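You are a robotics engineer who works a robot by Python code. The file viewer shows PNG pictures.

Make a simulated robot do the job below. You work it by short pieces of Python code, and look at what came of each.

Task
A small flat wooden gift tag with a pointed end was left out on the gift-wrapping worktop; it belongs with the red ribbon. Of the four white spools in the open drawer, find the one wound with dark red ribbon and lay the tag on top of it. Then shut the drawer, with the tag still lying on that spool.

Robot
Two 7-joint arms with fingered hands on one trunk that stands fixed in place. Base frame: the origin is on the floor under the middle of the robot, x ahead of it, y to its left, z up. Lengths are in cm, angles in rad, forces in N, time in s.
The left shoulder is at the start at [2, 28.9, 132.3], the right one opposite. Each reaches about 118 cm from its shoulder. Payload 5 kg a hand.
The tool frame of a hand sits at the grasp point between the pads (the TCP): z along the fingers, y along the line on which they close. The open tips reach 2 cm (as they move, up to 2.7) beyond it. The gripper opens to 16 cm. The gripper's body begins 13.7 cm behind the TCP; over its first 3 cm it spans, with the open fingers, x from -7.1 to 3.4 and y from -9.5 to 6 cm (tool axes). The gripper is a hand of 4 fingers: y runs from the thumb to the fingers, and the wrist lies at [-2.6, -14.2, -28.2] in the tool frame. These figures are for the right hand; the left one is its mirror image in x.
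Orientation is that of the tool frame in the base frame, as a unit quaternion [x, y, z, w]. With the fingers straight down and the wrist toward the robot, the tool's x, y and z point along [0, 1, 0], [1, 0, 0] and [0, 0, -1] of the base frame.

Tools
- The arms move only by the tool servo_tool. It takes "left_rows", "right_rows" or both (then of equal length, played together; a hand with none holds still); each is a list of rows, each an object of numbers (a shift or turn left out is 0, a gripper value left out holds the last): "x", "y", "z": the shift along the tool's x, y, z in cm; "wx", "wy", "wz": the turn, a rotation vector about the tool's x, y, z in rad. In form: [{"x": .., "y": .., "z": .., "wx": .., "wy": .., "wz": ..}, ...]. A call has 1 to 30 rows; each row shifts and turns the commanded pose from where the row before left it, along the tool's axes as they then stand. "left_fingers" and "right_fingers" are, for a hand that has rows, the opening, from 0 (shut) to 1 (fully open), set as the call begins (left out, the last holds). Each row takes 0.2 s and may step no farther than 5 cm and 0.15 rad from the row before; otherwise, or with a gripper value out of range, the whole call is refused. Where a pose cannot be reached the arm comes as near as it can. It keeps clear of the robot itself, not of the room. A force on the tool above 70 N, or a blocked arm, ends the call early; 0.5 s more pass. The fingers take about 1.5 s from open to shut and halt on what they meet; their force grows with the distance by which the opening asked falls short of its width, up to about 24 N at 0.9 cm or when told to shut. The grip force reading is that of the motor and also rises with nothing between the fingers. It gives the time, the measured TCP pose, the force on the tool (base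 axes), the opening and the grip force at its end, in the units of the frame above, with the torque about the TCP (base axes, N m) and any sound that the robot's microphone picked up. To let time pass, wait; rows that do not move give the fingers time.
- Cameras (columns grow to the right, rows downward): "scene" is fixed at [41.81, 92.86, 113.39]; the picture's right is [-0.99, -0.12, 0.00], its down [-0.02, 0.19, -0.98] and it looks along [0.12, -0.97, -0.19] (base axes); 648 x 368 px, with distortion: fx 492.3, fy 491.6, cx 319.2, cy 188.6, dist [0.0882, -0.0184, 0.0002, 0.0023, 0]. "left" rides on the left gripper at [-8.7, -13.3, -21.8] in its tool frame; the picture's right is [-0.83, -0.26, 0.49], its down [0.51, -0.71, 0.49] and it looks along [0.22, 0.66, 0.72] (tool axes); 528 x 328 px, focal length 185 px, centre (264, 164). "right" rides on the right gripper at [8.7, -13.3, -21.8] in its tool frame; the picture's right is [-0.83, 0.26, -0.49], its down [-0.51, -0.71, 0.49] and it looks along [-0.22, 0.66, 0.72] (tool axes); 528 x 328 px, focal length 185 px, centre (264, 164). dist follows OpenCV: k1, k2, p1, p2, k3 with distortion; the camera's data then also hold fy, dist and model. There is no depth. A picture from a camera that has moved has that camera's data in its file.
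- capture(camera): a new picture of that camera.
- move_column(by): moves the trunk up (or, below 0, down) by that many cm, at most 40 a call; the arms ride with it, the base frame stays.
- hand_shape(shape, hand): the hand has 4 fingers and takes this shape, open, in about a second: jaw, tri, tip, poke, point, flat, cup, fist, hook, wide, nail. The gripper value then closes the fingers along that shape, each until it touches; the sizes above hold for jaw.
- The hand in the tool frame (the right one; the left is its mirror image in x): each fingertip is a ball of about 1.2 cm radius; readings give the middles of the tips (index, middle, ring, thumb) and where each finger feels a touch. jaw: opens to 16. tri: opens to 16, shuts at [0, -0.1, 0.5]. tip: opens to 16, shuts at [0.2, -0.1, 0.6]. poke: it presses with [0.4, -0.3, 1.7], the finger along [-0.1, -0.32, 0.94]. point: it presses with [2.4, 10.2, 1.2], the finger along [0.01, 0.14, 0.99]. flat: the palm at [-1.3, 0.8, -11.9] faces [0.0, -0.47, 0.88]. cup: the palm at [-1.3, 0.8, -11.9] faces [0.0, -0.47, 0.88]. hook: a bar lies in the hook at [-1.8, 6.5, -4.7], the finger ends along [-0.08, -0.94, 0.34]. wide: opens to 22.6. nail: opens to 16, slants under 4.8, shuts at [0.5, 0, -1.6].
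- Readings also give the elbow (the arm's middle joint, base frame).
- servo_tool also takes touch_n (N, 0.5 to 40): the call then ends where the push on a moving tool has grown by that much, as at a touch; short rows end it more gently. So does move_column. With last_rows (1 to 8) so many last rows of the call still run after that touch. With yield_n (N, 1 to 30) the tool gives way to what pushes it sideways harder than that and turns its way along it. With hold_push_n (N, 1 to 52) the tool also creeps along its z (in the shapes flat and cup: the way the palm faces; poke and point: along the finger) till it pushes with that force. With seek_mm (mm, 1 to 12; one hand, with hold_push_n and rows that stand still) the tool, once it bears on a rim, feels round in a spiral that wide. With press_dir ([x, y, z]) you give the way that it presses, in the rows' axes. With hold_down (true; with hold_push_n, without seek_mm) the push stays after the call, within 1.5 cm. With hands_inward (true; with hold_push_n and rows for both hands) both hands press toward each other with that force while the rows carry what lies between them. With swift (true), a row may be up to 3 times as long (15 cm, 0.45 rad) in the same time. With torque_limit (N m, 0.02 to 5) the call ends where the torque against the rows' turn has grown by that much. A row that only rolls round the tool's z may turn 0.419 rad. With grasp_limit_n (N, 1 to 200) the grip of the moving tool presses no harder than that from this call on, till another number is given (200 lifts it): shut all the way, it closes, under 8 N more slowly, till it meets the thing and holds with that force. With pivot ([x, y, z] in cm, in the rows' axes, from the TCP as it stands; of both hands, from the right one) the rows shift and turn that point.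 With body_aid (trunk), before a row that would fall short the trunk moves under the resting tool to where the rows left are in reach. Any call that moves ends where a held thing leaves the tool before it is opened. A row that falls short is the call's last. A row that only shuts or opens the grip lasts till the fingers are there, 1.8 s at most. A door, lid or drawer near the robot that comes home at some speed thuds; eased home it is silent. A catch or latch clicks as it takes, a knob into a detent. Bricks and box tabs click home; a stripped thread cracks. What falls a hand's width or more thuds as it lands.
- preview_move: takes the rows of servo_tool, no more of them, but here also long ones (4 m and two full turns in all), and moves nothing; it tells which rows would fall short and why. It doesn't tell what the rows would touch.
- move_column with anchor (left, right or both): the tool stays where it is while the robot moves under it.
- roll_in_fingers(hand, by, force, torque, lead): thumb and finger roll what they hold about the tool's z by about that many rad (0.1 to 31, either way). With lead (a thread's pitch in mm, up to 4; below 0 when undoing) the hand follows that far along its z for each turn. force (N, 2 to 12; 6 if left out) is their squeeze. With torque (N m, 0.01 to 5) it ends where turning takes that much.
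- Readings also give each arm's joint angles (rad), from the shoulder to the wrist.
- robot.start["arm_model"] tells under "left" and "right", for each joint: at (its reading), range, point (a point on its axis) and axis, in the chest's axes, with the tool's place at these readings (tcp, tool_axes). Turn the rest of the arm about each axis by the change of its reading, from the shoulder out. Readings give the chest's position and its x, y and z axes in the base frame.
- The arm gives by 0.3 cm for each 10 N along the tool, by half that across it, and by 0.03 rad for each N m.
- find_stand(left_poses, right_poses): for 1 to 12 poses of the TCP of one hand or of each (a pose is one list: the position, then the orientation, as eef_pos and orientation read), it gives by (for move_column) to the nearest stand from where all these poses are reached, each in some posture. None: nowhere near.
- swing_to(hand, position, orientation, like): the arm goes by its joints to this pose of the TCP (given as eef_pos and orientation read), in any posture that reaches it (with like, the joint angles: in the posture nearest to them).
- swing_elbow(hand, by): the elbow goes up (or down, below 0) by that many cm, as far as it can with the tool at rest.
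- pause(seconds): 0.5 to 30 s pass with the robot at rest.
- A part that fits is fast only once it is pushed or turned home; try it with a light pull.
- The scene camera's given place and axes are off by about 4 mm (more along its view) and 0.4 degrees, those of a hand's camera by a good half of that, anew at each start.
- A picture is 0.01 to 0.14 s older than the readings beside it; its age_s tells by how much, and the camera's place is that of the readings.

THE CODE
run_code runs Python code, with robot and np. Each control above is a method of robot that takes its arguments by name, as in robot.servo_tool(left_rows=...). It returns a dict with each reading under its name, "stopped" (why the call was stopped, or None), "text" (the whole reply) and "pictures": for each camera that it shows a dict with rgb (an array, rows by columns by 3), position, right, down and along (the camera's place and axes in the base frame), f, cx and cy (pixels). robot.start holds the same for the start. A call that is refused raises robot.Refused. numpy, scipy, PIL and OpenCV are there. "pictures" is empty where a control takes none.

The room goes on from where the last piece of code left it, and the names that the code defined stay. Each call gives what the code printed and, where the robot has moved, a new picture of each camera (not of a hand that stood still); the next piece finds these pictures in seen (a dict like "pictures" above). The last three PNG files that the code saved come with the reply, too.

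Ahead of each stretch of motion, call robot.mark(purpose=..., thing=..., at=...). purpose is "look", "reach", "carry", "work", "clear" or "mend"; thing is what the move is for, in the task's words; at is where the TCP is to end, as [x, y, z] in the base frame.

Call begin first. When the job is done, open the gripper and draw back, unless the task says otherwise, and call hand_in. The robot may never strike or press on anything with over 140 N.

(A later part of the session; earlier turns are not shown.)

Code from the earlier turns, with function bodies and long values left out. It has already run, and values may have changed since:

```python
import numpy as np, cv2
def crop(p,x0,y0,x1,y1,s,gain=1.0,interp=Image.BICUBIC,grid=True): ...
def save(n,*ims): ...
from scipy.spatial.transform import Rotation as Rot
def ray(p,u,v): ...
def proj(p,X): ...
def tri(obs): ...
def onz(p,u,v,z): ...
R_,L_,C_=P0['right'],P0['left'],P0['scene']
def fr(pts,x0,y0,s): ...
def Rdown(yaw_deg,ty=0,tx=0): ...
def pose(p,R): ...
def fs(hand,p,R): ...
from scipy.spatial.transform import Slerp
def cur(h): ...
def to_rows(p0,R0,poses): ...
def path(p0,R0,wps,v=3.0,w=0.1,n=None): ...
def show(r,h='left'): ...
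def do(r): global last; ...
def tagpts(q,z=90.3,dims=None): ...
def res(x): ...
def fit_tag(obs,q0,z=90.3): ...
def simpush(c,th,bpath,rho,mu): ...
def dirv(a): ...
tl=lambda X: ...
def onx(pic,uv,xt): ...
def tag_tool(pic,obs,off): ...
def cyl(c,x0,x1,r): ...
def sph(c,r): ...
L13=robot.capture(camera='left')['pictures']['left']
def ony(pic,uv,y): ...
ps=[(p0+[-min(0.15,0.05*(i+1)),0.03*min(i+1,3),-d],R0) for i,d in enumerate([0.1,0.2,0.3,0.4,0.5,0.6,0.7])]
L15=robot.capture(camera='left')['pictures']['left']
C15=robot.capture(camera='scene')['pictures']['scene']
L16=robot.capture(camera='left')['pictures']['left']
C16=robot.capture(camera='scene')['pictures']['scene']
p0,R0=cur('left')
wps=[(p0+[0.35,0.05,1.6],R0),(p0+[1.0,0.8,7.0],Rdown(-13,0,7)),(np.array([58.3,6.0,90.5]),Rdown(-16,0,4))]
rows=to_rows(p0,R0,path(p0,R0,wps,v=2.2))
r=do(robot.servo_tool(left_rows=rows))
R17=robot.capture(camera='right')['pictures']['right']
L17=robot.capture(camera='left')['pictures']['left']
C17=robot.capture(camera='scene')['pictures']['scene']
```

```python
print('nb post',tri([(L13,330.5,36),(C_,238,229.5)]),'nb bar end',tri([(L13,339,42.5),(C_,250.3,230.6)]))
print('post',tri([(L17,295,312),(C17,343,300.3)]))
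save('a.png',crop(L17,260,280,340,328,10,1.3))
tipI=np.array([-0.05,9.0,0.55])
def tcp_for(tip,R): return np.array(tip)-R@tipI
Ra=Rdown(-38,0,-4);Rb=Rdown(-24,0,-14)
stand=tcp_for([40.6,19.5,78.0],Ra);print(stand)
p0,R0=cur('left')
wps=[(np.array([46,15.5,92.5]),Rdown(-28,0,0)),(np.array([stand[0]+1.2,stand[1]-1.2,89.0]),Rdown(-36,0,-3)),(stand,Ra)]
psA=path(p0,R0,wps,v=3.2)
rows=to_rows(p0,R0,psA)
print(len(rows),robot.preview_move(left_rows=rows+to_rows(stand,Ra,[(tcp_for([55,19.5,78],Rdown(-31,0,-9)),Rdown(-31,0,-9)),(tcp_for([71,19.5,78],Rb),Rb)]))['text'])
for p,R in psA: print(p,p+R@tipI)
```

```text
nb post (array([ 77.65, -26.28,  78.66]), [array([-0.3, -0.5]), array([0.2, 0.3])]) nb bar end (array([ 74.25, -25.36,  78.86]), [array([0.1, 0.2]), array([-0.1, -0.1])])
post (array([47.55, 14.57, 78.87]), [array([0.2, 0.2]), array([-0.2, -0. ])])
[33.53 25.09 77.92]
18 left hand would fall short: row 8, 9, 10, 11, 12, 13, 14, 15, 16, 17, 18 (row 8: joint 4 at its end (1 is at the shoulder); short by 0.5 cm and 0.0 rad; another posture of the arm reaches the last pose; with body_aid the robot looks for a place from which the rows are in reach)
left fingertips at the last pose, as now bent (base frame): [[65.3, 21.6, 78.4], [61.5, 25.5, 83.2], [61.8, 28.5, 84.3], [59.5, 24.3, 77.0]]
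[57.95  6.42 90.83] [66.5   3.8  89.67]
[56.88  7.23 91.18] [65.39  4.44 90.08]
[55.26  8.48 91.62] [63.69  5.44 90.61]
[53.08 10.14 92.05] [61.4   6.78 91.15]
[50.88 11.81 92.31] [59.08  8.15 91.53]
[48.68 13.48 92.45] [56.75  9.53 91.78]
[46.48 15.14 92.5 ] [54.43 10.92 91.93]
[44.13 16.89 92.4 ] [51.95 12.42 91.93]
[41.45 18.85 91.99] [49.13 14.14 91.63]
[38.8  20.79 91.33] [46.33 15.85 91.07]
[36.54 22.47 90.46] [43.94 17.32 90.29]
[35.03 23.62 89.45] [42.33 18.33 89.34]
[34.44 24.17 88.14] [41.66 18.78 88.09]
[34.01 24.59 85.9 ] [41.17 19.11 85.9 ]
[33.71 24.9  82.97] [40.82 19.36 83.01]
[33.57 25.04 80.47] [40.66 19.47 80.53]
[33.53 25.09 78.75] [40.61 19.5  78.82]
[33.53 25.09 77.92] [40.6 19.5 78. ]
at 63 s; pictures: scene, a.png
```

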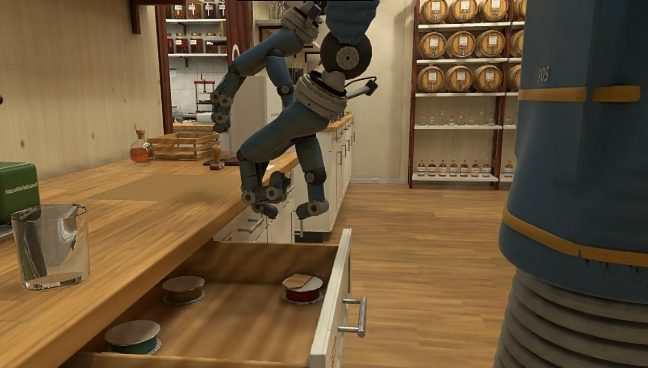

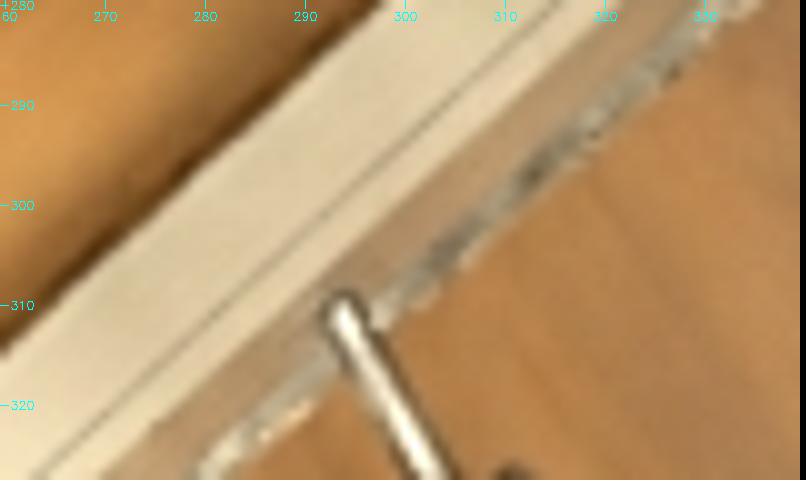

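```python
Rb=Rdown(-24,0,-14)
for ya in(-48,-52,-56):
    Ra=Rdown(ya,0,-3)
    stand=tcp_for([40.9,21.5,78.0],Ra)
    p0,R0=cur('left')
    wps=[(np.array([48,16.5,90.8]),Rdown(-16+(ya+16)*0.6,0,1)),(np.array([stand[0]+2.2,stand[1]-1.4,87.3]),Rdown(ya,0,-2)),(stand,Ra)]
    psA=path(p0,R0,wps,v=3.2)
    rows=to_rows(p0,R0,psA)
    Rm=Rdown((ya-24)/2,0,-8)
    print(ya,stand,len(rows),robot.preview_move(left_rows=rows+to_rows(stand,Ra,[(tcp_for([57,21.5,78],Rm),Rm),(tcp_for([74,21.5,78],Rb),Rb)]))['text'])
    if ya==-52:
        for p,R in psA: print(p,p+R@tipI,p+R@np.array([5.9,6.5,-4]),round(np.linalg.norm(p+R@np.array([2.6,-14.2,-28.2])-[2,28.9,132.3]),1))
```

```text
-48 [34.9  28.23 78.08] 17 every row is in reach
left fingertips at the last pose, as now bent (base frame): [[68.3, 23.6, 78.4], [64.5, 27.5, 83.2], [64.8, 30.5, 84.3], [62.5, 26.3, 77.0]]
-52 [35.39 28.64 78.08] 17 every row is in reach
left fingertips at the last pose, as now bent (base frame): [[68.3, 23.6, 78.4], [64.5, 27.5, 83.2], [64.8, 30.5, 84.3], [62.5, 26.3, 77.0]]
[57.97  6.5  90.66] [66.5  3.8 89.5] [66.18 10.11 94.22] 49.5
[56.95  7.51 90.7 ] [65.36  4.46 89.58] [65.28 10.79 94.29] 48.2
[55.39  9.06 90.74] [63.61  5.49 89.7 ] [63.88 11.84 94.39] 46.3
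[53.38 11.07 90.78] [61.31  6.89 89.83] [62.02 13.22 94.49] 44.1
[51.38 13.08 90.79] [59.01  8.34 89.93] [60.12 14.64 94.57] 42.0
[49.4  15.08 90.8 ] [56.71  9.86 90.03] [58.19 16.1  94.64] 40.2
[47.42 17.1  90.79] [54.42 11.45 90.11] [56.23 17.62 94.69] 38.6
[45.26 19.38 90.56] [51.91 13.31 89.97] [54.05 19.39 94.53] 37.1
[43.02 21.79 90.07] [49.28 15.32 89.58] [51.77 21.3  94.1 ] 36.1
[40.88 24.07 89.36] [46.79 17.27 88.96] [49.56 23.13 93.46] 35.5
[39.05 25.95 88.47] [44.68 18.91 88.15] [47.66 24.7  92.63] 35.3
[37.71 27.15 87.44] [43.22 20.01 87.19] [46.28 25.77 91.66] 35.2
[36.8  27.78 85.83] [42.31 20.65 85.64] [45.35 26.42 90.09] 35.6
[36.03 28.29 83.16] [41.55 21.16 83.02] [44.57 26.95 87.45] 36.7
[35.61 28.55 80.65] [41.12 21.41 80.54] [44.13 27.22 84.97] 38.0
[35.44 28.63 78.9 ] [40.95 21.49 78.82] [43.96 27.31 83.23] 39.1
[35.39 28.64 78.08] [40.9 21.5 78. ] [43.91 27.32 82.41] 39.6
-56 [35.9  29.   78.08] 17 every row is in reach
left fingertips at the last pose, as now bent (base frame): [[68.3, 23.6, 78.4], [64.5, 27.5, 83.2], [64.8, 30.6, 84.3], [62.5, 26.3, 77.0]]
at 63 s; pictures: scene
```

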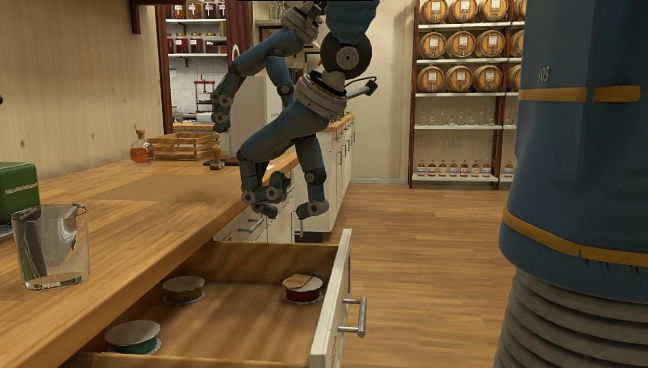

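```python
ya=-49
Ra=Rdown(ya,0,-3)
stand=tcp_for([40.9,21.5,78.0],Ra)
p0,R0=cur('left')
wps=[(np.array([48,16.5,91.1]),Rdown(-16+(ya+16)*0.6,0,1)),(np.array([stand[0]+2.2,stand[1]-1.4,87.5]),Rdown(ya,0,-2)),(stand,Ra)]
rows=to_rows(p0,R0,path(p0,R0,wps,v=3.0))
t=robot.preview_move(left_rows=rows)['text'];print(t)
assert t.startswith('every row')
robot.mark(purpose='reach',thing='drawer',at=[float(v) for v in stand])
r=do(robot.servo_tool(left_rows=rows,left_fingers=1.0,grasp_limit_n=200));show(r);print(r.get('left_touch'))
L18=robot.capture(camera='left')['pictures']['left'];C18=robot.capture(camera='scene')['pictures']['scene']
save('c.png',crop(C18,265,220,480,368,6,1.4))
```

```text
every row is in reach
left fingertips at the last pose, as now bent (base frame): [[36.8, 25.7, 79.5], [35.6, 30.1, 85.2], [37.4, 32.5, 86.5], [32.5, 30.7, 79.4]]
stopped None t 67.7 pos [34.94 28.41 77.81] y [ 0.66 -0.75  0.06] z [ 0.04 -0.04 -1.  ] F [0.5, -0.5, 0.9] T [-0.05, 0.02, 0.01] w 15.34 ff 0.0
tips [[-0.02, 9.14, 0.45], [1.69, -0.53, -7.42], [4.47, -1.11, -8.78], [0.04, -9.29, 0.24]] elbow [30.09, 62.8, 141.28] q [1.991, 0.859, -0.005, 2.388, -0.742, 0.599, -1.028] chest [0.83, 0.21, 132.27]
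None
at 68 s; pictures: scene, left, c.png
```

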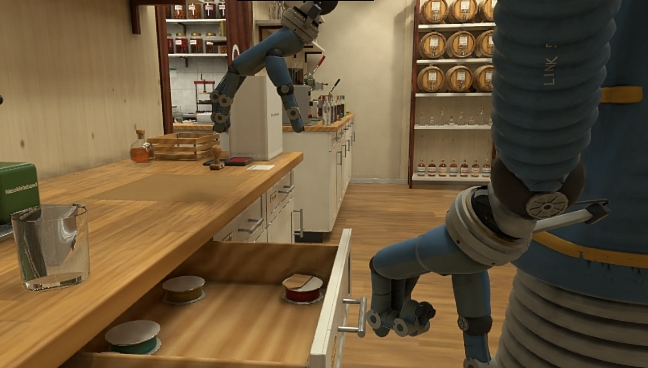

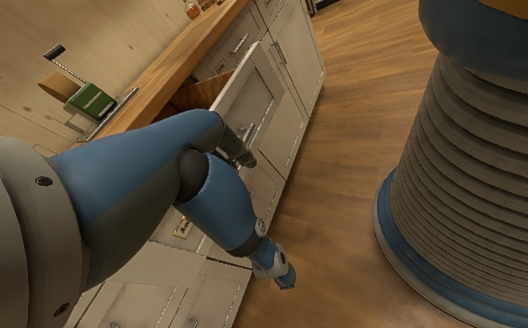

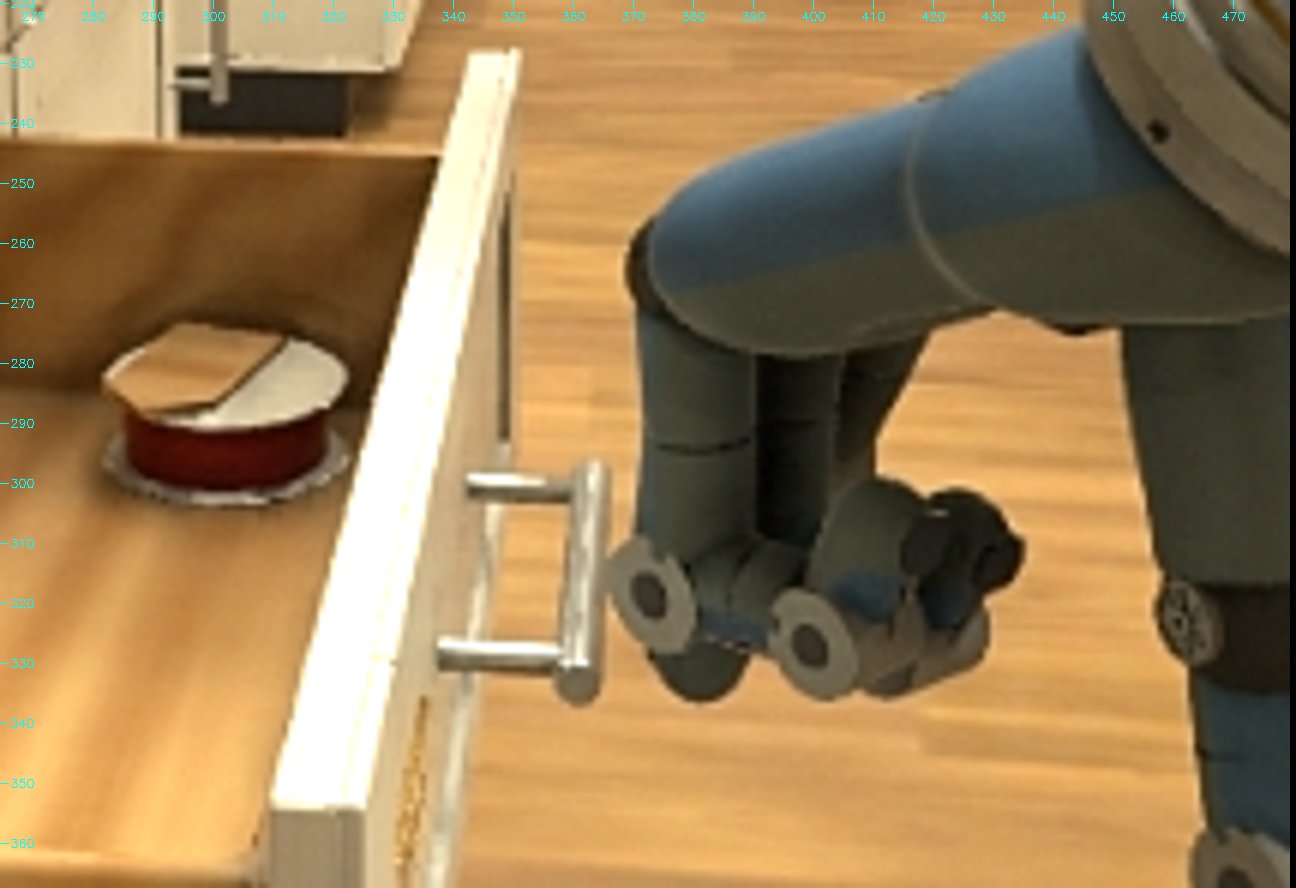

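```python
p0,R0=cur('left');tipI=np.array([-0.03,9.14,0.45])
t0=p0+R0@tipI;print(t0)
st=np.array([0.3,0.45,0.4,0.3,0.3,0.4,0.6,0.8,1.0,1.2,1.35]+[1.5]*11+[1.4,1.25,1.1,0.9,0.7,0.5,0.35,0.2])
print(len(st),st.sum())
L=70.6-t0[0]
st[6:]*=(L-st[:6].sum())/st[6:].sum()
s=np.cumsum(st)
sl=Slerp([0,1],Rot.from_matrix(np.array([R0,Rb])))
ps=[]
for d in s:
    k=np.clip((d-1.5)/(L-4.5),0,1);R=sl(k).as_matrix()
    ps.append((tcp_for([t0[0]+d,t0[1],t0[2]+0.1*k],R),R))
rows=to_rows(p0,R0,ps)
t=robot.preview_move(left_rows=rows)['text'];print(t)
assert t.startswith('every row')
robot.mark(purpose='work',thing='drawer',at=[float(v) for v in ps[-1][0]+[2,0,0]])
r=do(robot.servo_tool(left_rows=rows));show(r);print(r['text'])
L19=robot.capture(camera='left')['pictures']['left'];C19=robot.capture(camera='scene')['pictures']['scene'];R19=robot.capture(camera='right')['pictures']['right']
save('c.png',crop(C19,60,190,340,368,5,1.4))
save('a.png',crop(R19,0,60,220,260,5,1.3),crop(L19,200,60,380,260,5,1.3))
```

```text
[40.92 21.48 77.86]
30 30.0
every row is in reach
left fingertips at the last pose, as now bent (base frame): [[70.6, 21.5, 78.0], [61.1, 27.5, 83.3], [61.4, 30.5, 84.4], [54.3, 28.8, 73.7]]
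stopped None t 76.6 pos [62.55 25.07 76.21] y [ 0.88 -0.4   0.24] z [ 0.22 -0.1  -0.97] F [-1.8, 1.1, -2.0] T [0.04, 0.03, -0.04] w 14.57 ff 0.1
tips [[-0.16, 8.1, 0.73], [1.69, -0.53, -7.42], [4.47, -1.11, -8.78], [0.04, -9.29, 0.24]] elbow [36.91, 56.18, 135.93] q [1.765, 0.686, 0.408, 1.977, -0.419, 0.712, -0.766] chest [1.04, 0.28, 132.17]
t: 76.6
left_eef_pos: [62.55, 25.07, 76.21]
left_orientation: [0.833, 0.539, 0.066, 0.104]
left_contact_force: [-1.8, 1.1, -2.0]
left_torque: [0.04, 0.03, -0.04]
left_grip_width: 14.57
left_finger_force: 0.1
left_shape: nail
left_fingertips: [[-0.16, 8.1, 0.73], [1.69, -0.53, -7.42], [4.47, -1.11, -8.78], [0.04, -9.29, 0.24]]
left_touch: [[0.27, 8.97, -0.25], -, -, -]
left_joint angles: [1.765, 0.686, 0.408, 1.977, -0.419, 0.712, -0.766]
left_elbow: [36.91, 56.18, 135.93]
right_eef_pos: [69.66, -19.39, 106.35]
right_orientation: [0.708, 0.707, -0.001, -0.001]
right_contact_force: [-0.6, 0.3, 0.2]
right_torque: [0.02, 0.0, 0.02]
right_grip_width: 15.97
right_finger_force: 0.1
right_shape: jaw
right_fingertips: [[1.07, 9.06, 0.48], [-1.86, 9.18, 0.57], [-4.83, 9.37, 0.02], [-0.09, -9.24, 0.28]]
right_joint angles: [2.567, -0.129, 0.065, 1.981, 0.26, 0.07, -0.117]
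right_elbow: [29.24, -23.2, 167.58]
left joints allow a turn about the tool's z of: [0.524, -5.585]
trunk travel left (down, up): [-32.5, 36.5]
chest position: [1.04, 0.28, 132.17]
chest axes: [[1.0, 0.0, -0.0072], [0.0, 1.0, -0.0018], [0.0072, 0.0018, 1.0]]
at 77 s; pictures: scene, left, c.png
```

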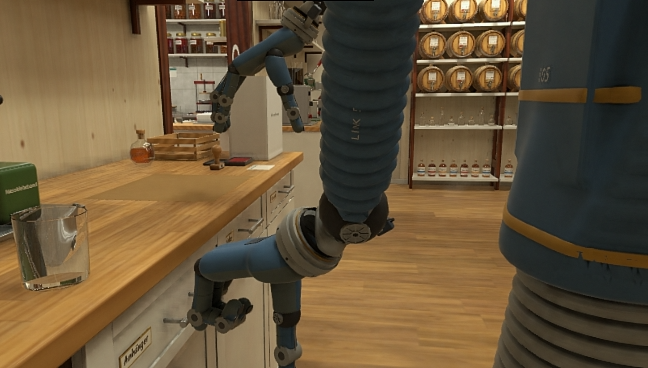

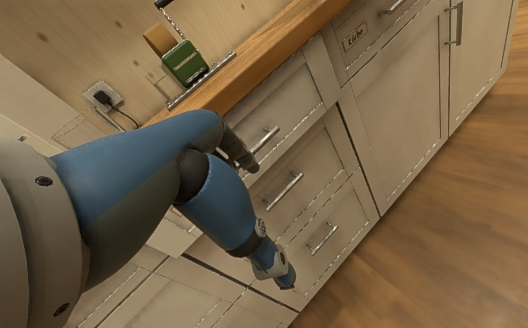

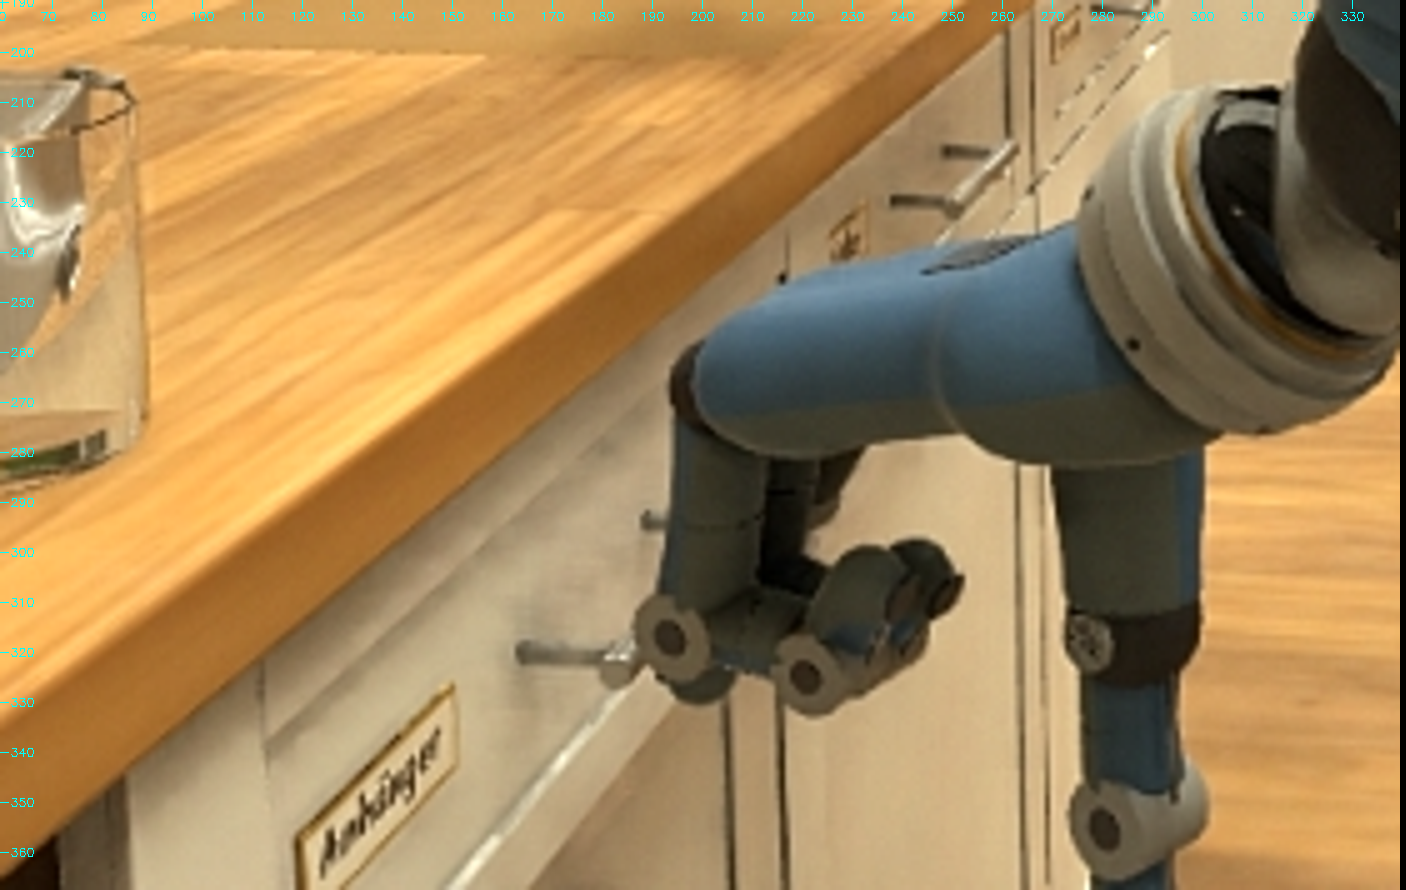

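```python
print('posts',ony(C19,(163.3,320),24.4),ony(C19,(188,293.5),14.57),'closed would be',proj(C19,[77.65,24.4,78.85]),proj(C19,[77.65,14.57,78.85]))
p0,R0=cur('left')
rem=77.65-(ony(C19,(163.3,320),24.4)[0]+ony(C19,(188,293.5),14.57)[0])/2;print('rem',rem)
tipI=np.array([-0.16,8.1,0.73]);t0=p0+R0@tipI
Rc=Rdown(-20,0,-20)
sl=Slerp([0,1],Rot.from_matrix(np.array([R0,Rc])))
L=rem+1.0
s=list(np.arange(0.2,rem-0.6,0.32))
s+=list(np.arange(s[-1]+0.2,L+0.01,0.2))
ps=[]
for d in s:
    R=sl(min(1,d/(rem-0.5))).as_matrix();ps.append((tcp_for(t0+[d,0,0],R),R))
print(len(ps),ps[-1][0],ps[-1][0]+ps[-1][1]@np.array([5.9,6.5,-9]),ps[-1][0]+ps[-1][1]@np.array([5.9,6.5,-5]))
r=do(robot.servo_tool(left_rows=to_rows(p0,R0,ps),touch_n=5.0));show(r);print(r['text'])
L20=robot.capture(camera='left')['pictures']['left'];C20=robot.capture(camera='scene')['pictures']['scene']
save('c.png',crop(C20,40,200,280,368,6,1.4))
save('a.png',crop(L20,230,10,400,200,6,1.3))
```

```text
posts [74.72 24.4  78.57] [74.7  14.57 78.74] closed would be [145.01 317.5 ] [171.7  292.21]
rem 2.9380317046376945
16 [66.4  24.47 75.4 ] [71.26 28.98 86.08] [72.55 28.51 82.32]
stopped stopped in row 7 (left hand): the force on the tool changed by as much as was asked; the commanded pose now lies on the row's line, as far along as the tool got t 80.9 pos [63.6  24.81 75.16] y [ 0.9  -0.35  0.27] z [ 0.25 -0.1  -0.96] F [-1.6, 0.3, -1.9] T [0.05, 0.09, -0.07] w 15.35 ff 0.1
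tips [[-0.01, 9.58, 0.25], [1.69, -0.53, -7.42], [4.47, -1.11, -8.78], [0.04, -9.29, 0.24]] elbow [38.0, 55.56, 134.29] q [1.716, 0.67, 0.435, 1.95, -0.412, 0.77, -0.749] chest [1.08, 0.26, 132.17]
t: 80.9
left_eef_pos: [63.6, 24.81, 75.16]
left_orientation: [0.819, 0.557, 0.077, 0.113]
left_contact_force: [-1.6, 0.3, -1.9]
left_torque: [0.05, 0.09, -0.07]
left_grip_width: 15.35
left_finger_force: 0.1
left_shape: nail
left_fingertips: [[-0.01, 9.58, 0.25], [1.69, -0.53, -7.42], [4.47, -1.11, -8.78], [0.04, -9.29, 0.24]]
left_touch: [[0.54, 10.52, -0.58], -, -, -]
left_joint angles: [1.716, 0.67, 0.435, 1.95, -0.412, 0.77, -0.749]
left_elbow: [38.0, 55.56, 134.29]
right_eef_pos: [69.66, -19.39, 106.34]
right_orientation: [0.708, 0.707, -0.001, -0.001]
right_contact_force: [0.4, 0.0, 0.7]
right_torque: [0.01, 0.02, 0.0]
right_grip_width: 15.97
right_finger_force: 0.1
right_shape: jaw
right_fingertips: [[1.07, 9.06, 0.48], [-1.86, 9.18, 0.57], [-4.83, 9.37, 0.02], [-0.09, -9.24, 0.28]]
right_joint angles: [2.567, -0.129, 0.065, 1.983, 0.26, 0.07, -0.117]
right_elbow: [29.0, -22.83, 167.59]
left joints allow a turn about the tool's z of: [0.524, -5.585]
trunk travel left (down, up): [-32.4, 36.6]
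chest position: [1.08, 0.26, 132.17]
chest axes: [[1.0, 0.0001, -0.0075], [-0.0001, 1.0, -0.0017], [0.0075, 0.0017, 1.0]]
stopped in row 7 (left hand): the force on the tool changed by as much as was asked; the commanded pose now lies on the row's line, as far along as the tool got
at 81 s; pictures: scene, left, c.png, a.png
```

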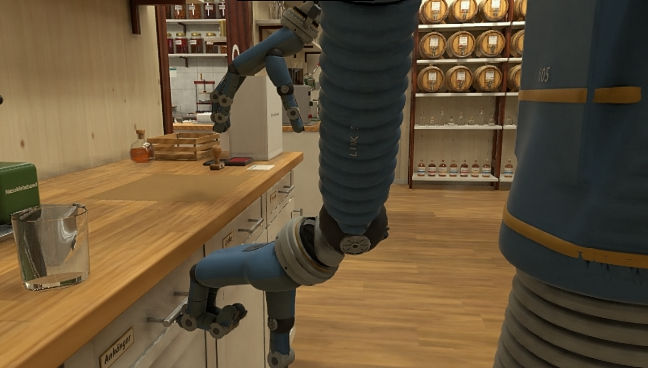

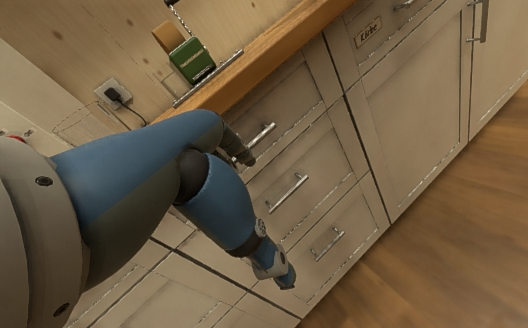

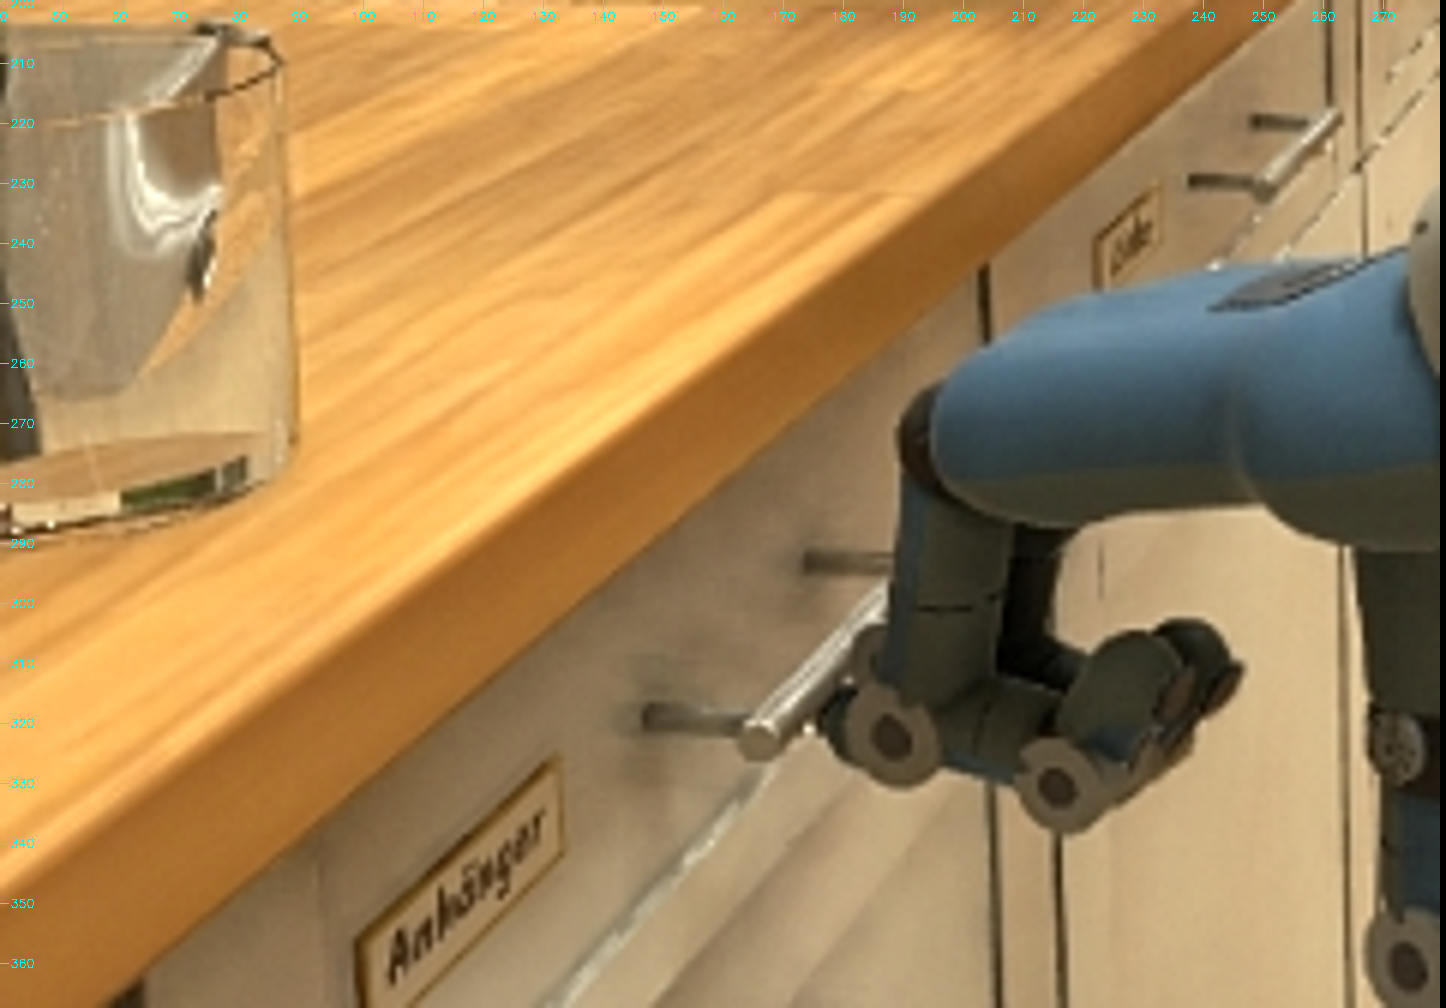

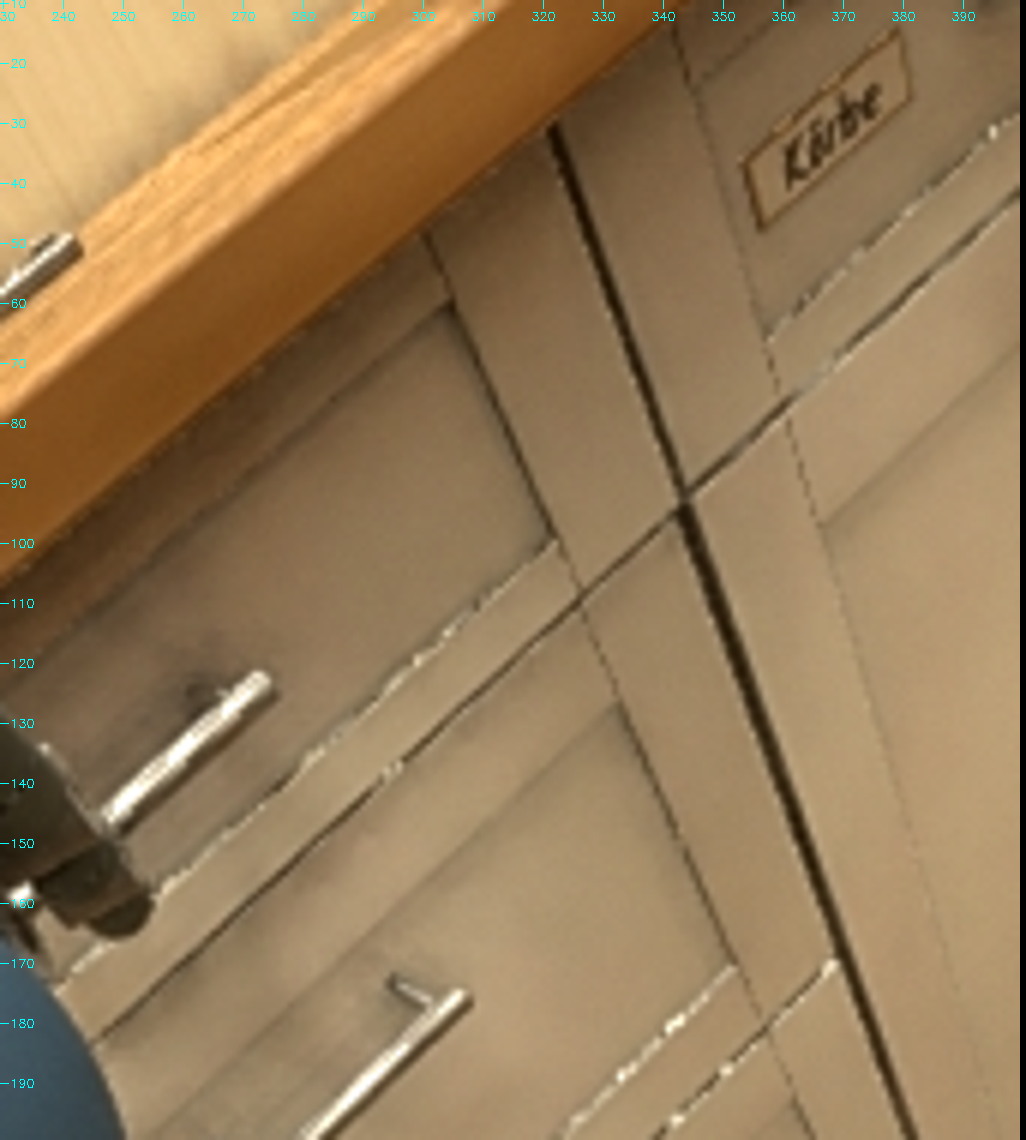

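```python
print('posts',ony(C20,(146.7,319),24.4),ony(C20,(173.5,292.7),14.57))
p0,R0=cur('left')
robot.mark(purpose='work',thing='drawer',at=[float(v) for v in p0+[0.7,0,0]])
ps=[(p0+[d,0,0],R0) for d in(0.1,0.2,0.3,0.4,0.5,0.6,0.7,0.8,0.9,0.9,0.9)]
r=do(robot.servo_tool(left_rows=to_rows(p0,R0,ps),touch_n=8.0));show(r);print(r['text'])
L21=robot.capture(camera='left')['pictures']['left'];C21=robot.capture(camera='scene')['pictures']['scene']
save('c.png',crop(C20,130,280,200,340,12,1.6),crop(C21,130,280,200,340,12,1.6))
save('a.png',crop(L20,310,50,380,140,11,1.5),crop(L21,310,50,380,140,11,1.5))
```

```text
posts [77.39 24.4  78.61] [77.32 14.57 78.77]
stopped None t 84.0 pos [64.65 24.7  75.45] y [ 0.89 -0.35  0.28] z [ 0.26 -0.1  -0.96] F [-2.2, -0.9, -1.7] T [0.07, 0.03, -0.07] w 15.48 ff 0.1
tips [[0.02, 8.94, 0.5], [1.69, -0.53, -7.42], [4.47, -1.11, -8.78], [0.04, -9.29, 0.24]] elbow [38.2, 55.76, 134.33] q [1.714, 0.668, 0.442, 1.934, -0.419, 0.761, -0.74] chest [1.07, 0.25, 132.17]
t: 84.0
left_eef_pos: [64.65, 24.7, 75.45]
left_orientation: [0.819, 0.557, 0.079, 0.117]
left_contact_force: [-2.2, -0.9, -1.7]
left_mean force: [-1.38, 0.06, -1.03]
left_torque: [0.07, 0.03, -0.07]
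left_grip_width: 15.48
left_finger_force: 0.1
left_shape: nail
left_fingertips: [[0.02, 8.94, 0.5], [1.69, -0.53, -7.42], [4.47, -1.11, -8.78], [0.04, -9.29, 0.24]]
left_touch: [[0.22, 9.6, -0.63], -, -, -]
left_joint angles: [1.714, 0.668, 0.442, 1.934, -0.419, 0.761, -0.74]
left_elbow: [38.2, 55.76, 134.33]
right_eef_pos: [69.65, -19.42, 106.34]
right_orientation: [0.708, 0.707, -0.001, -0.001]
right_contact_force: [-0.4, 0.4, -0.1]
right_mean force: [-0.03, 0.22, 0.05]
right_torque: [-0.02, -0.05, -0.01]
right_grip_width: 15.97
right_finger_force: 0.1
right_shape: jaw
right_fingertips: [[1.07, 9.06, 0.48], [-1.86, 9.18, 0.57], [-4.83, 9.37, 0.02], [-0.09, -9.24, 0.28]]
right_joint angles: [2.567, -0.129, 0.065, 1.983, 0.26, 0.07, -0.117]
right_elbow: [29.0, -22.83, 167.59]
left joints allow a turn about the tool's z of: [0.524, -5.585]
trunk travel left (down, up): [-32.4, 36.6]
chest position: [1.07, 0.25, 132.17]
chest axes: [[1.0, -0.0001, -0.0074], [0.0, 1.0, -0.0016], [0.0074, 0.0016, 1.0]]
at 84 s; pictures: scene, left, c.png, a.png
```

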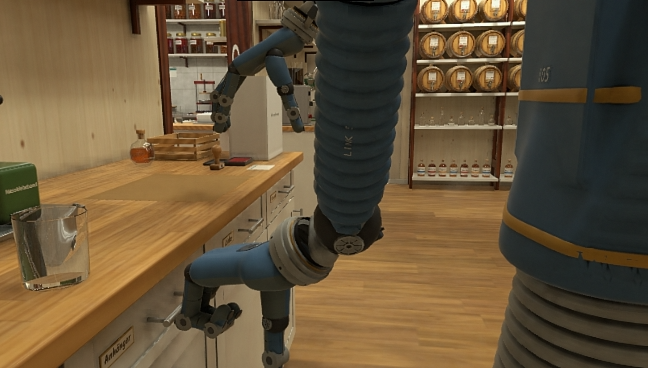

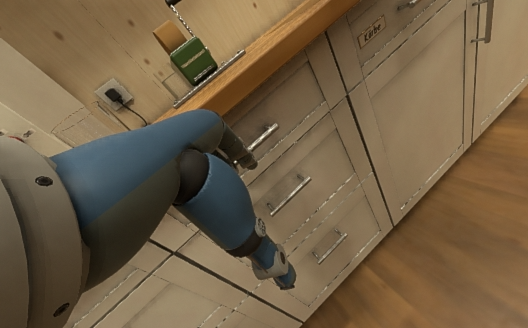

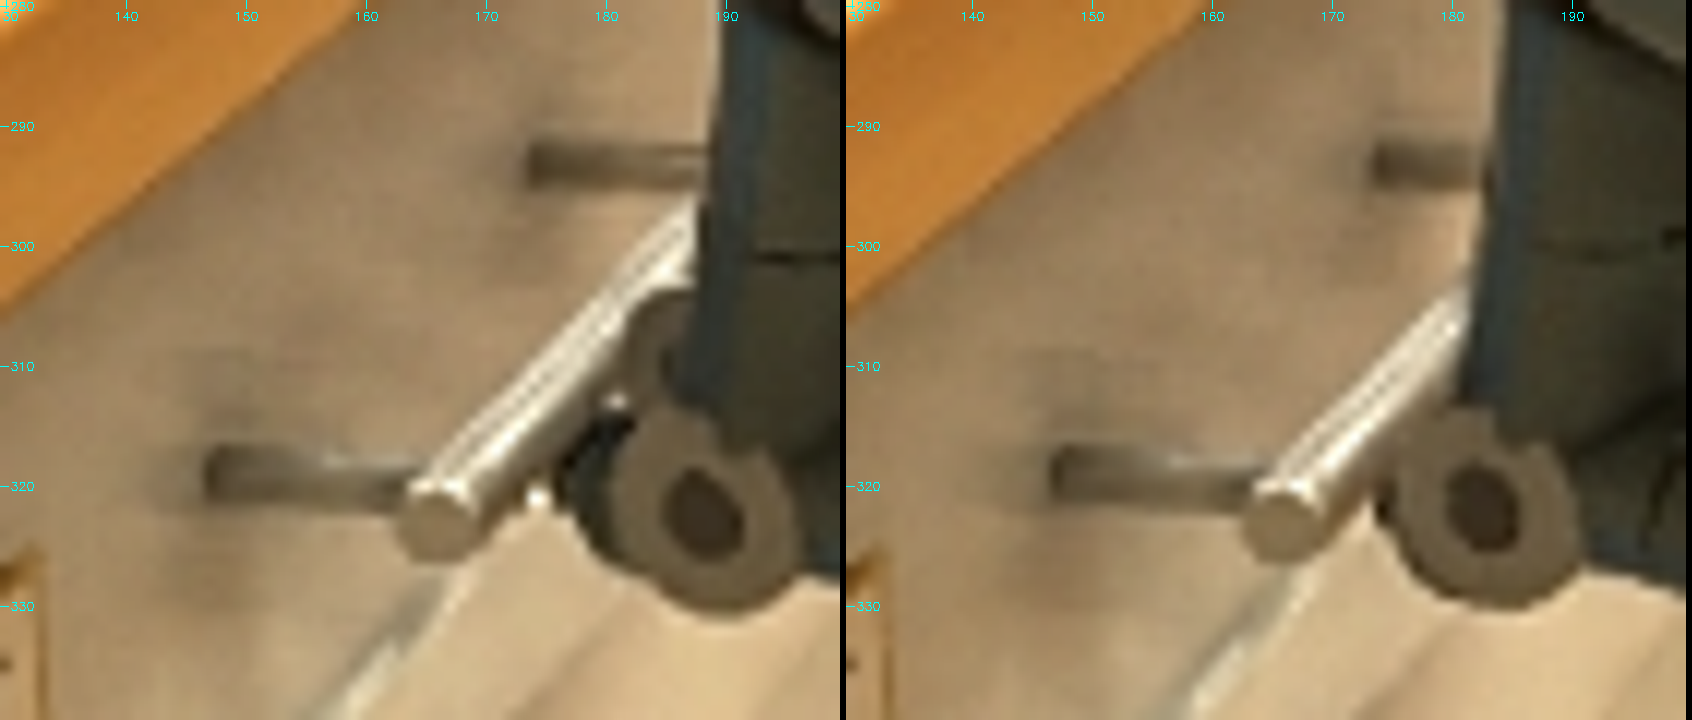

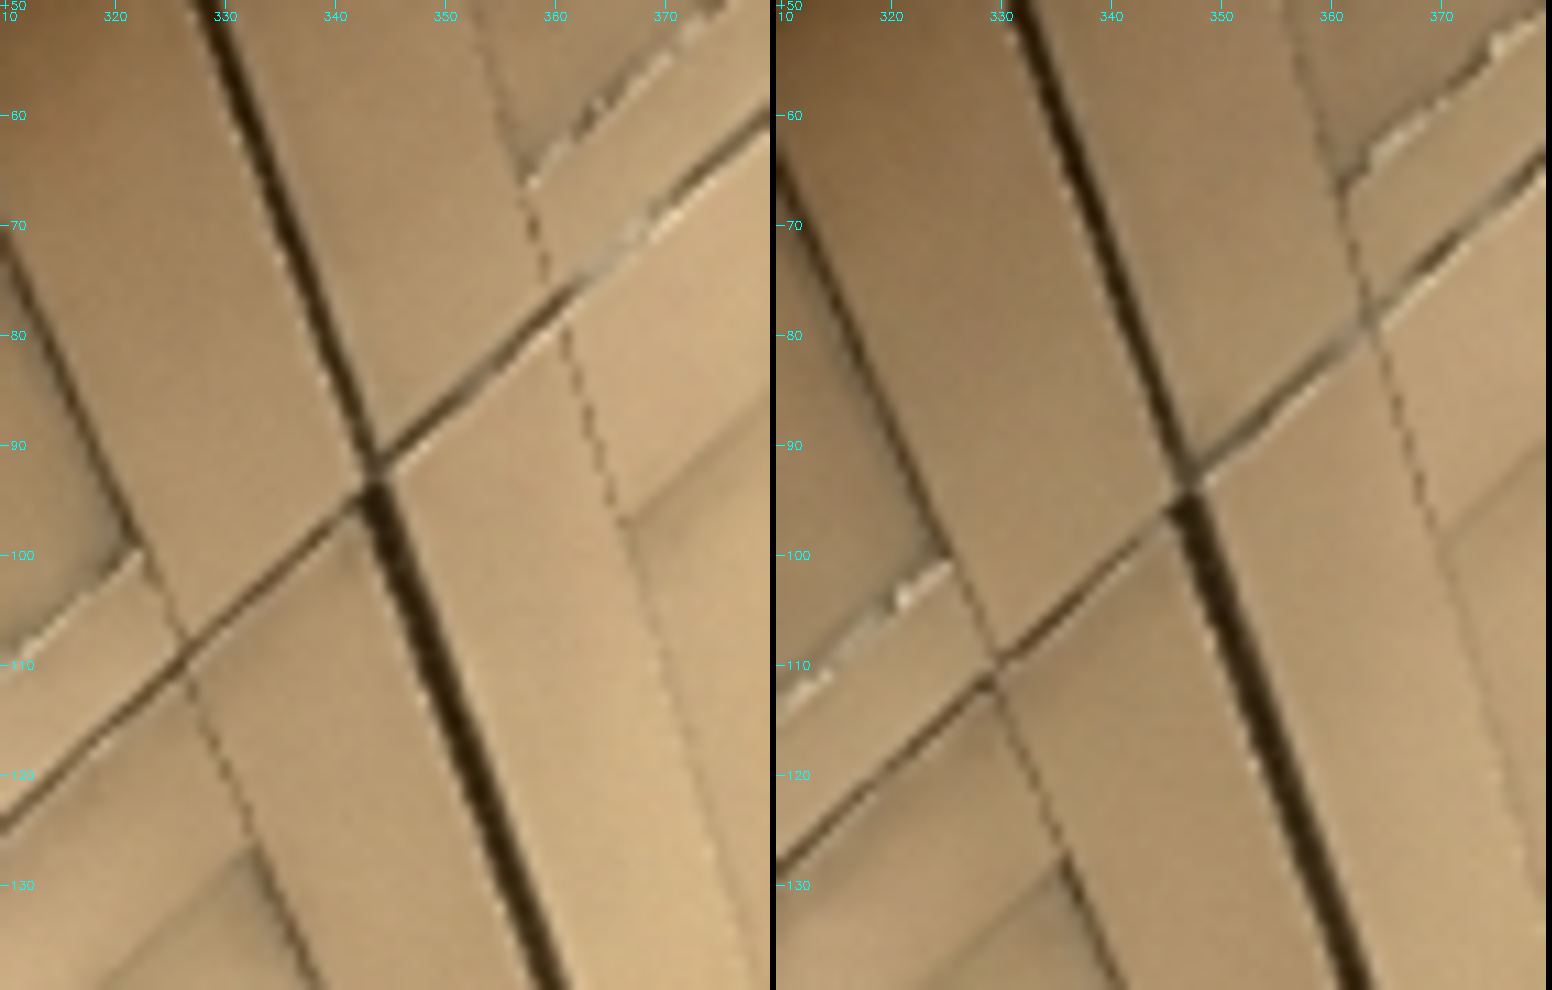

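```python
from scipy.ndimage import map_coordinates
def seam(pic,a,b,n=14,hw=2.5):
    g=pic['rgb'].astype(float).mean(2);a=np.array(a,float);b=np.array(b,float);d=(b-a)/np.linalg.norm(b-a);m=np.array([-d[1],d[0]]);out=[]
    t=np.linspace(-hw,hw,21)
    for k in np.linspace(0,1,n):
        c=a+(b-a)*k;P=c+t[:,None]*m;v=map_coordinates(g,[P[:,1],P[:,0]],order=1);w=np.clip(min(v[0],v[-1])-v,0,None)
        out.append(c+m*(w@t)/max(w.sum(),1e-6))
    return np.array(out)
def off(A,B):
    c=A.mean(0);d=np.linalg.svd(np.vstack([A-A.mean(0),B-B.mean(0)]))[2][0];m=np.array([-d[1],d[0]]);return (B.mean(0)-c)@m,m
for pic,sh in((L20,(0,0)),(L21,(3.3,1.3))):
    sh=np.array(sh)
    o,d=ray(pic,*(np.array([343.5,92.5])+sh));X=o+d*(77.0-o[0])/d[0];J=proj(pic,X+[-1,0,0])-proj(pic,X)
    for nm,A,B in(('side seam',((329,52),(342,88.5)),((345,96),(358,132))),('bottom seam',((346,90),(359,78)),((341,95.6),(312,123))),('stile',((311,74),(321,96)),((333,129),(338,140)))):
        a=seam(pic,*(np.array(A)+sh));b=seam(pic,*(np.array(B)+sh));e,m=off(a,b);print(nm,round(e,2),'px; per cm',round(J@m,2),'->',round(e/(J@m),2),'cm')
```

```text
side seam 0.99 px; per cm -3.25 -> -0.3 cm
bottom seam 0.96 px; per cm 2.31 -> 0.41 cm
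stile 1.72 px; per cm -3.16 -> -0.54 cm
side seam 0.81 px; per cm -3.36 -> -0.24 cm
bottom seam 0.87 px; per cm 2.4 -> 0.36 cm
stile 1.3 px; per cm -3.27 -> -0.4 cm
at 84 s; pictures: none, as the robot has not moved
```

```python
p0,R0=cur('left')
print('ring knuckle front',ony(C21,(183,271),28.5),ony(C21,(174,321),28.3))
robot.mark(purpose='work',thing='drawer',at=[float(v) for v in p0+[1.4,0,-1.0]])
ps=[(p0+[d,0,-min(1.0,d*1.0)],R0) for d in(0.15,0.3,0.5,0.7,0.9,1.1,1.25,1.4,1.4,1.4,1.4)]
r=do(robot.servo_tool(left_rows=to_rows(p0,R0,ps),touch_n=8.0));show(r);print(r['text'])
L22=robot.capture(camera='left')['pictures']['left'];C22=robot.capture(camera='scene')['pictures']['scene']
save('c.png',crop(C21,130,280,200,340,12,1.6),crop(C22,130,280,200,340,12,1.6))
save('a.png',crop(L21,310,50,380,140,11,1.5),crop(L22,310,50,380,140,11,1.5))
```

```text
ring knuckle front [69.43 28.5  88.27] [71.23 28.3  80.48]
stopped stopped in row 10 (left hand): the force on the tool changed by as much as was asked; the commanded pose now lies on the row's line, as far along as the tool got t 86.5 pos [65.79 24.69 74.31] y [ 0.89 -0.36  0.29] z [ 0.27 -0.11 -0.96] F [-0.2, -0.3, -0.3] T [-0.04, 0.04, 0.04] w 15.71 ff 0.0
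tips [[-0.02, 8.97, 0.43], [1.69, -0.53, -7.42], [4.47, -1.11, -8.78], [0.04, -9.29, 0.24]] elbow [38.6, 55.0, 133.48] q [1.682, 0.658, 0.456, 1.887, -0.449, 0.747, -0.719] chest [1.02, 0.25, 132.08]
t: 86.5
left_eef_pos: [65.79, 24.69, 74.31]
left_orientation: [0.821, 0.552, 0.081, 0.12]
left_contact_force: [-0.2, -0.3, -0.3]
left_mean force: [-8.61, 0.39, -0.76]
left_torque: [-0.04, 0.04, 0.04]
left_grip_width: 15.71
left_finger_force: 0.0
left_shape: nail
left_fingertips: [[-0.02, 8.97, 0.43], [1.69, -0.53, -7.42], [4.47, -1.11, -8.78], [0.04, -9.29, 0.24]]
left_joint angles: [1.682, 0.658, 0.456, 1.887, -0.449, 0.747, -0.719]
left_elbow: [38.6, 55.0, 133.48]
right_eef_pos: [69.69, -19.44, 106.33]
right_orientation: [0.708, 0.707, -0.001, -0.001]
right_contact_force: [-0.3, 0.3, -0.1]
right_mean force: [-0.14, 0.31, 0.17]
right_torque: [0.03, 0.0, 0.01]
right_grip_width: 15.97
right_finger_force: 0.1
right_shape: jaw
right_fingertips: [[1.07, 9.06, 0.48], [-1.86, 9.18, 0.57], [-4.83, 9.37, 0.02], [-0.09, -9.24, 0.28]]
right_joint angles: [2.567, -0.129, 0.065, 1.981, 0.26, 0.07, -0.117]
right_elbow: [28.95, -23.23, 167.61]
left joints allow a turn about the tool's z of: [0.524, -5.585]
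trunk travel left (down, up): [-32.4, 36.6]
chest position: [1.02, 0.25, 132.08]
chest axes: [[1.0, -0.0003, -0.0076], [0.0003, 1.0, -0.0015], [0.0076, 0.0015, 1.0]]
heard: thud
stopped in row 10 (left hand): the force on the tool changed by as much as was asked; the commanded pose now lies on the row's line, as far along as the tool got
at 86 s; pictures: scene, left, c.png, a.png
```

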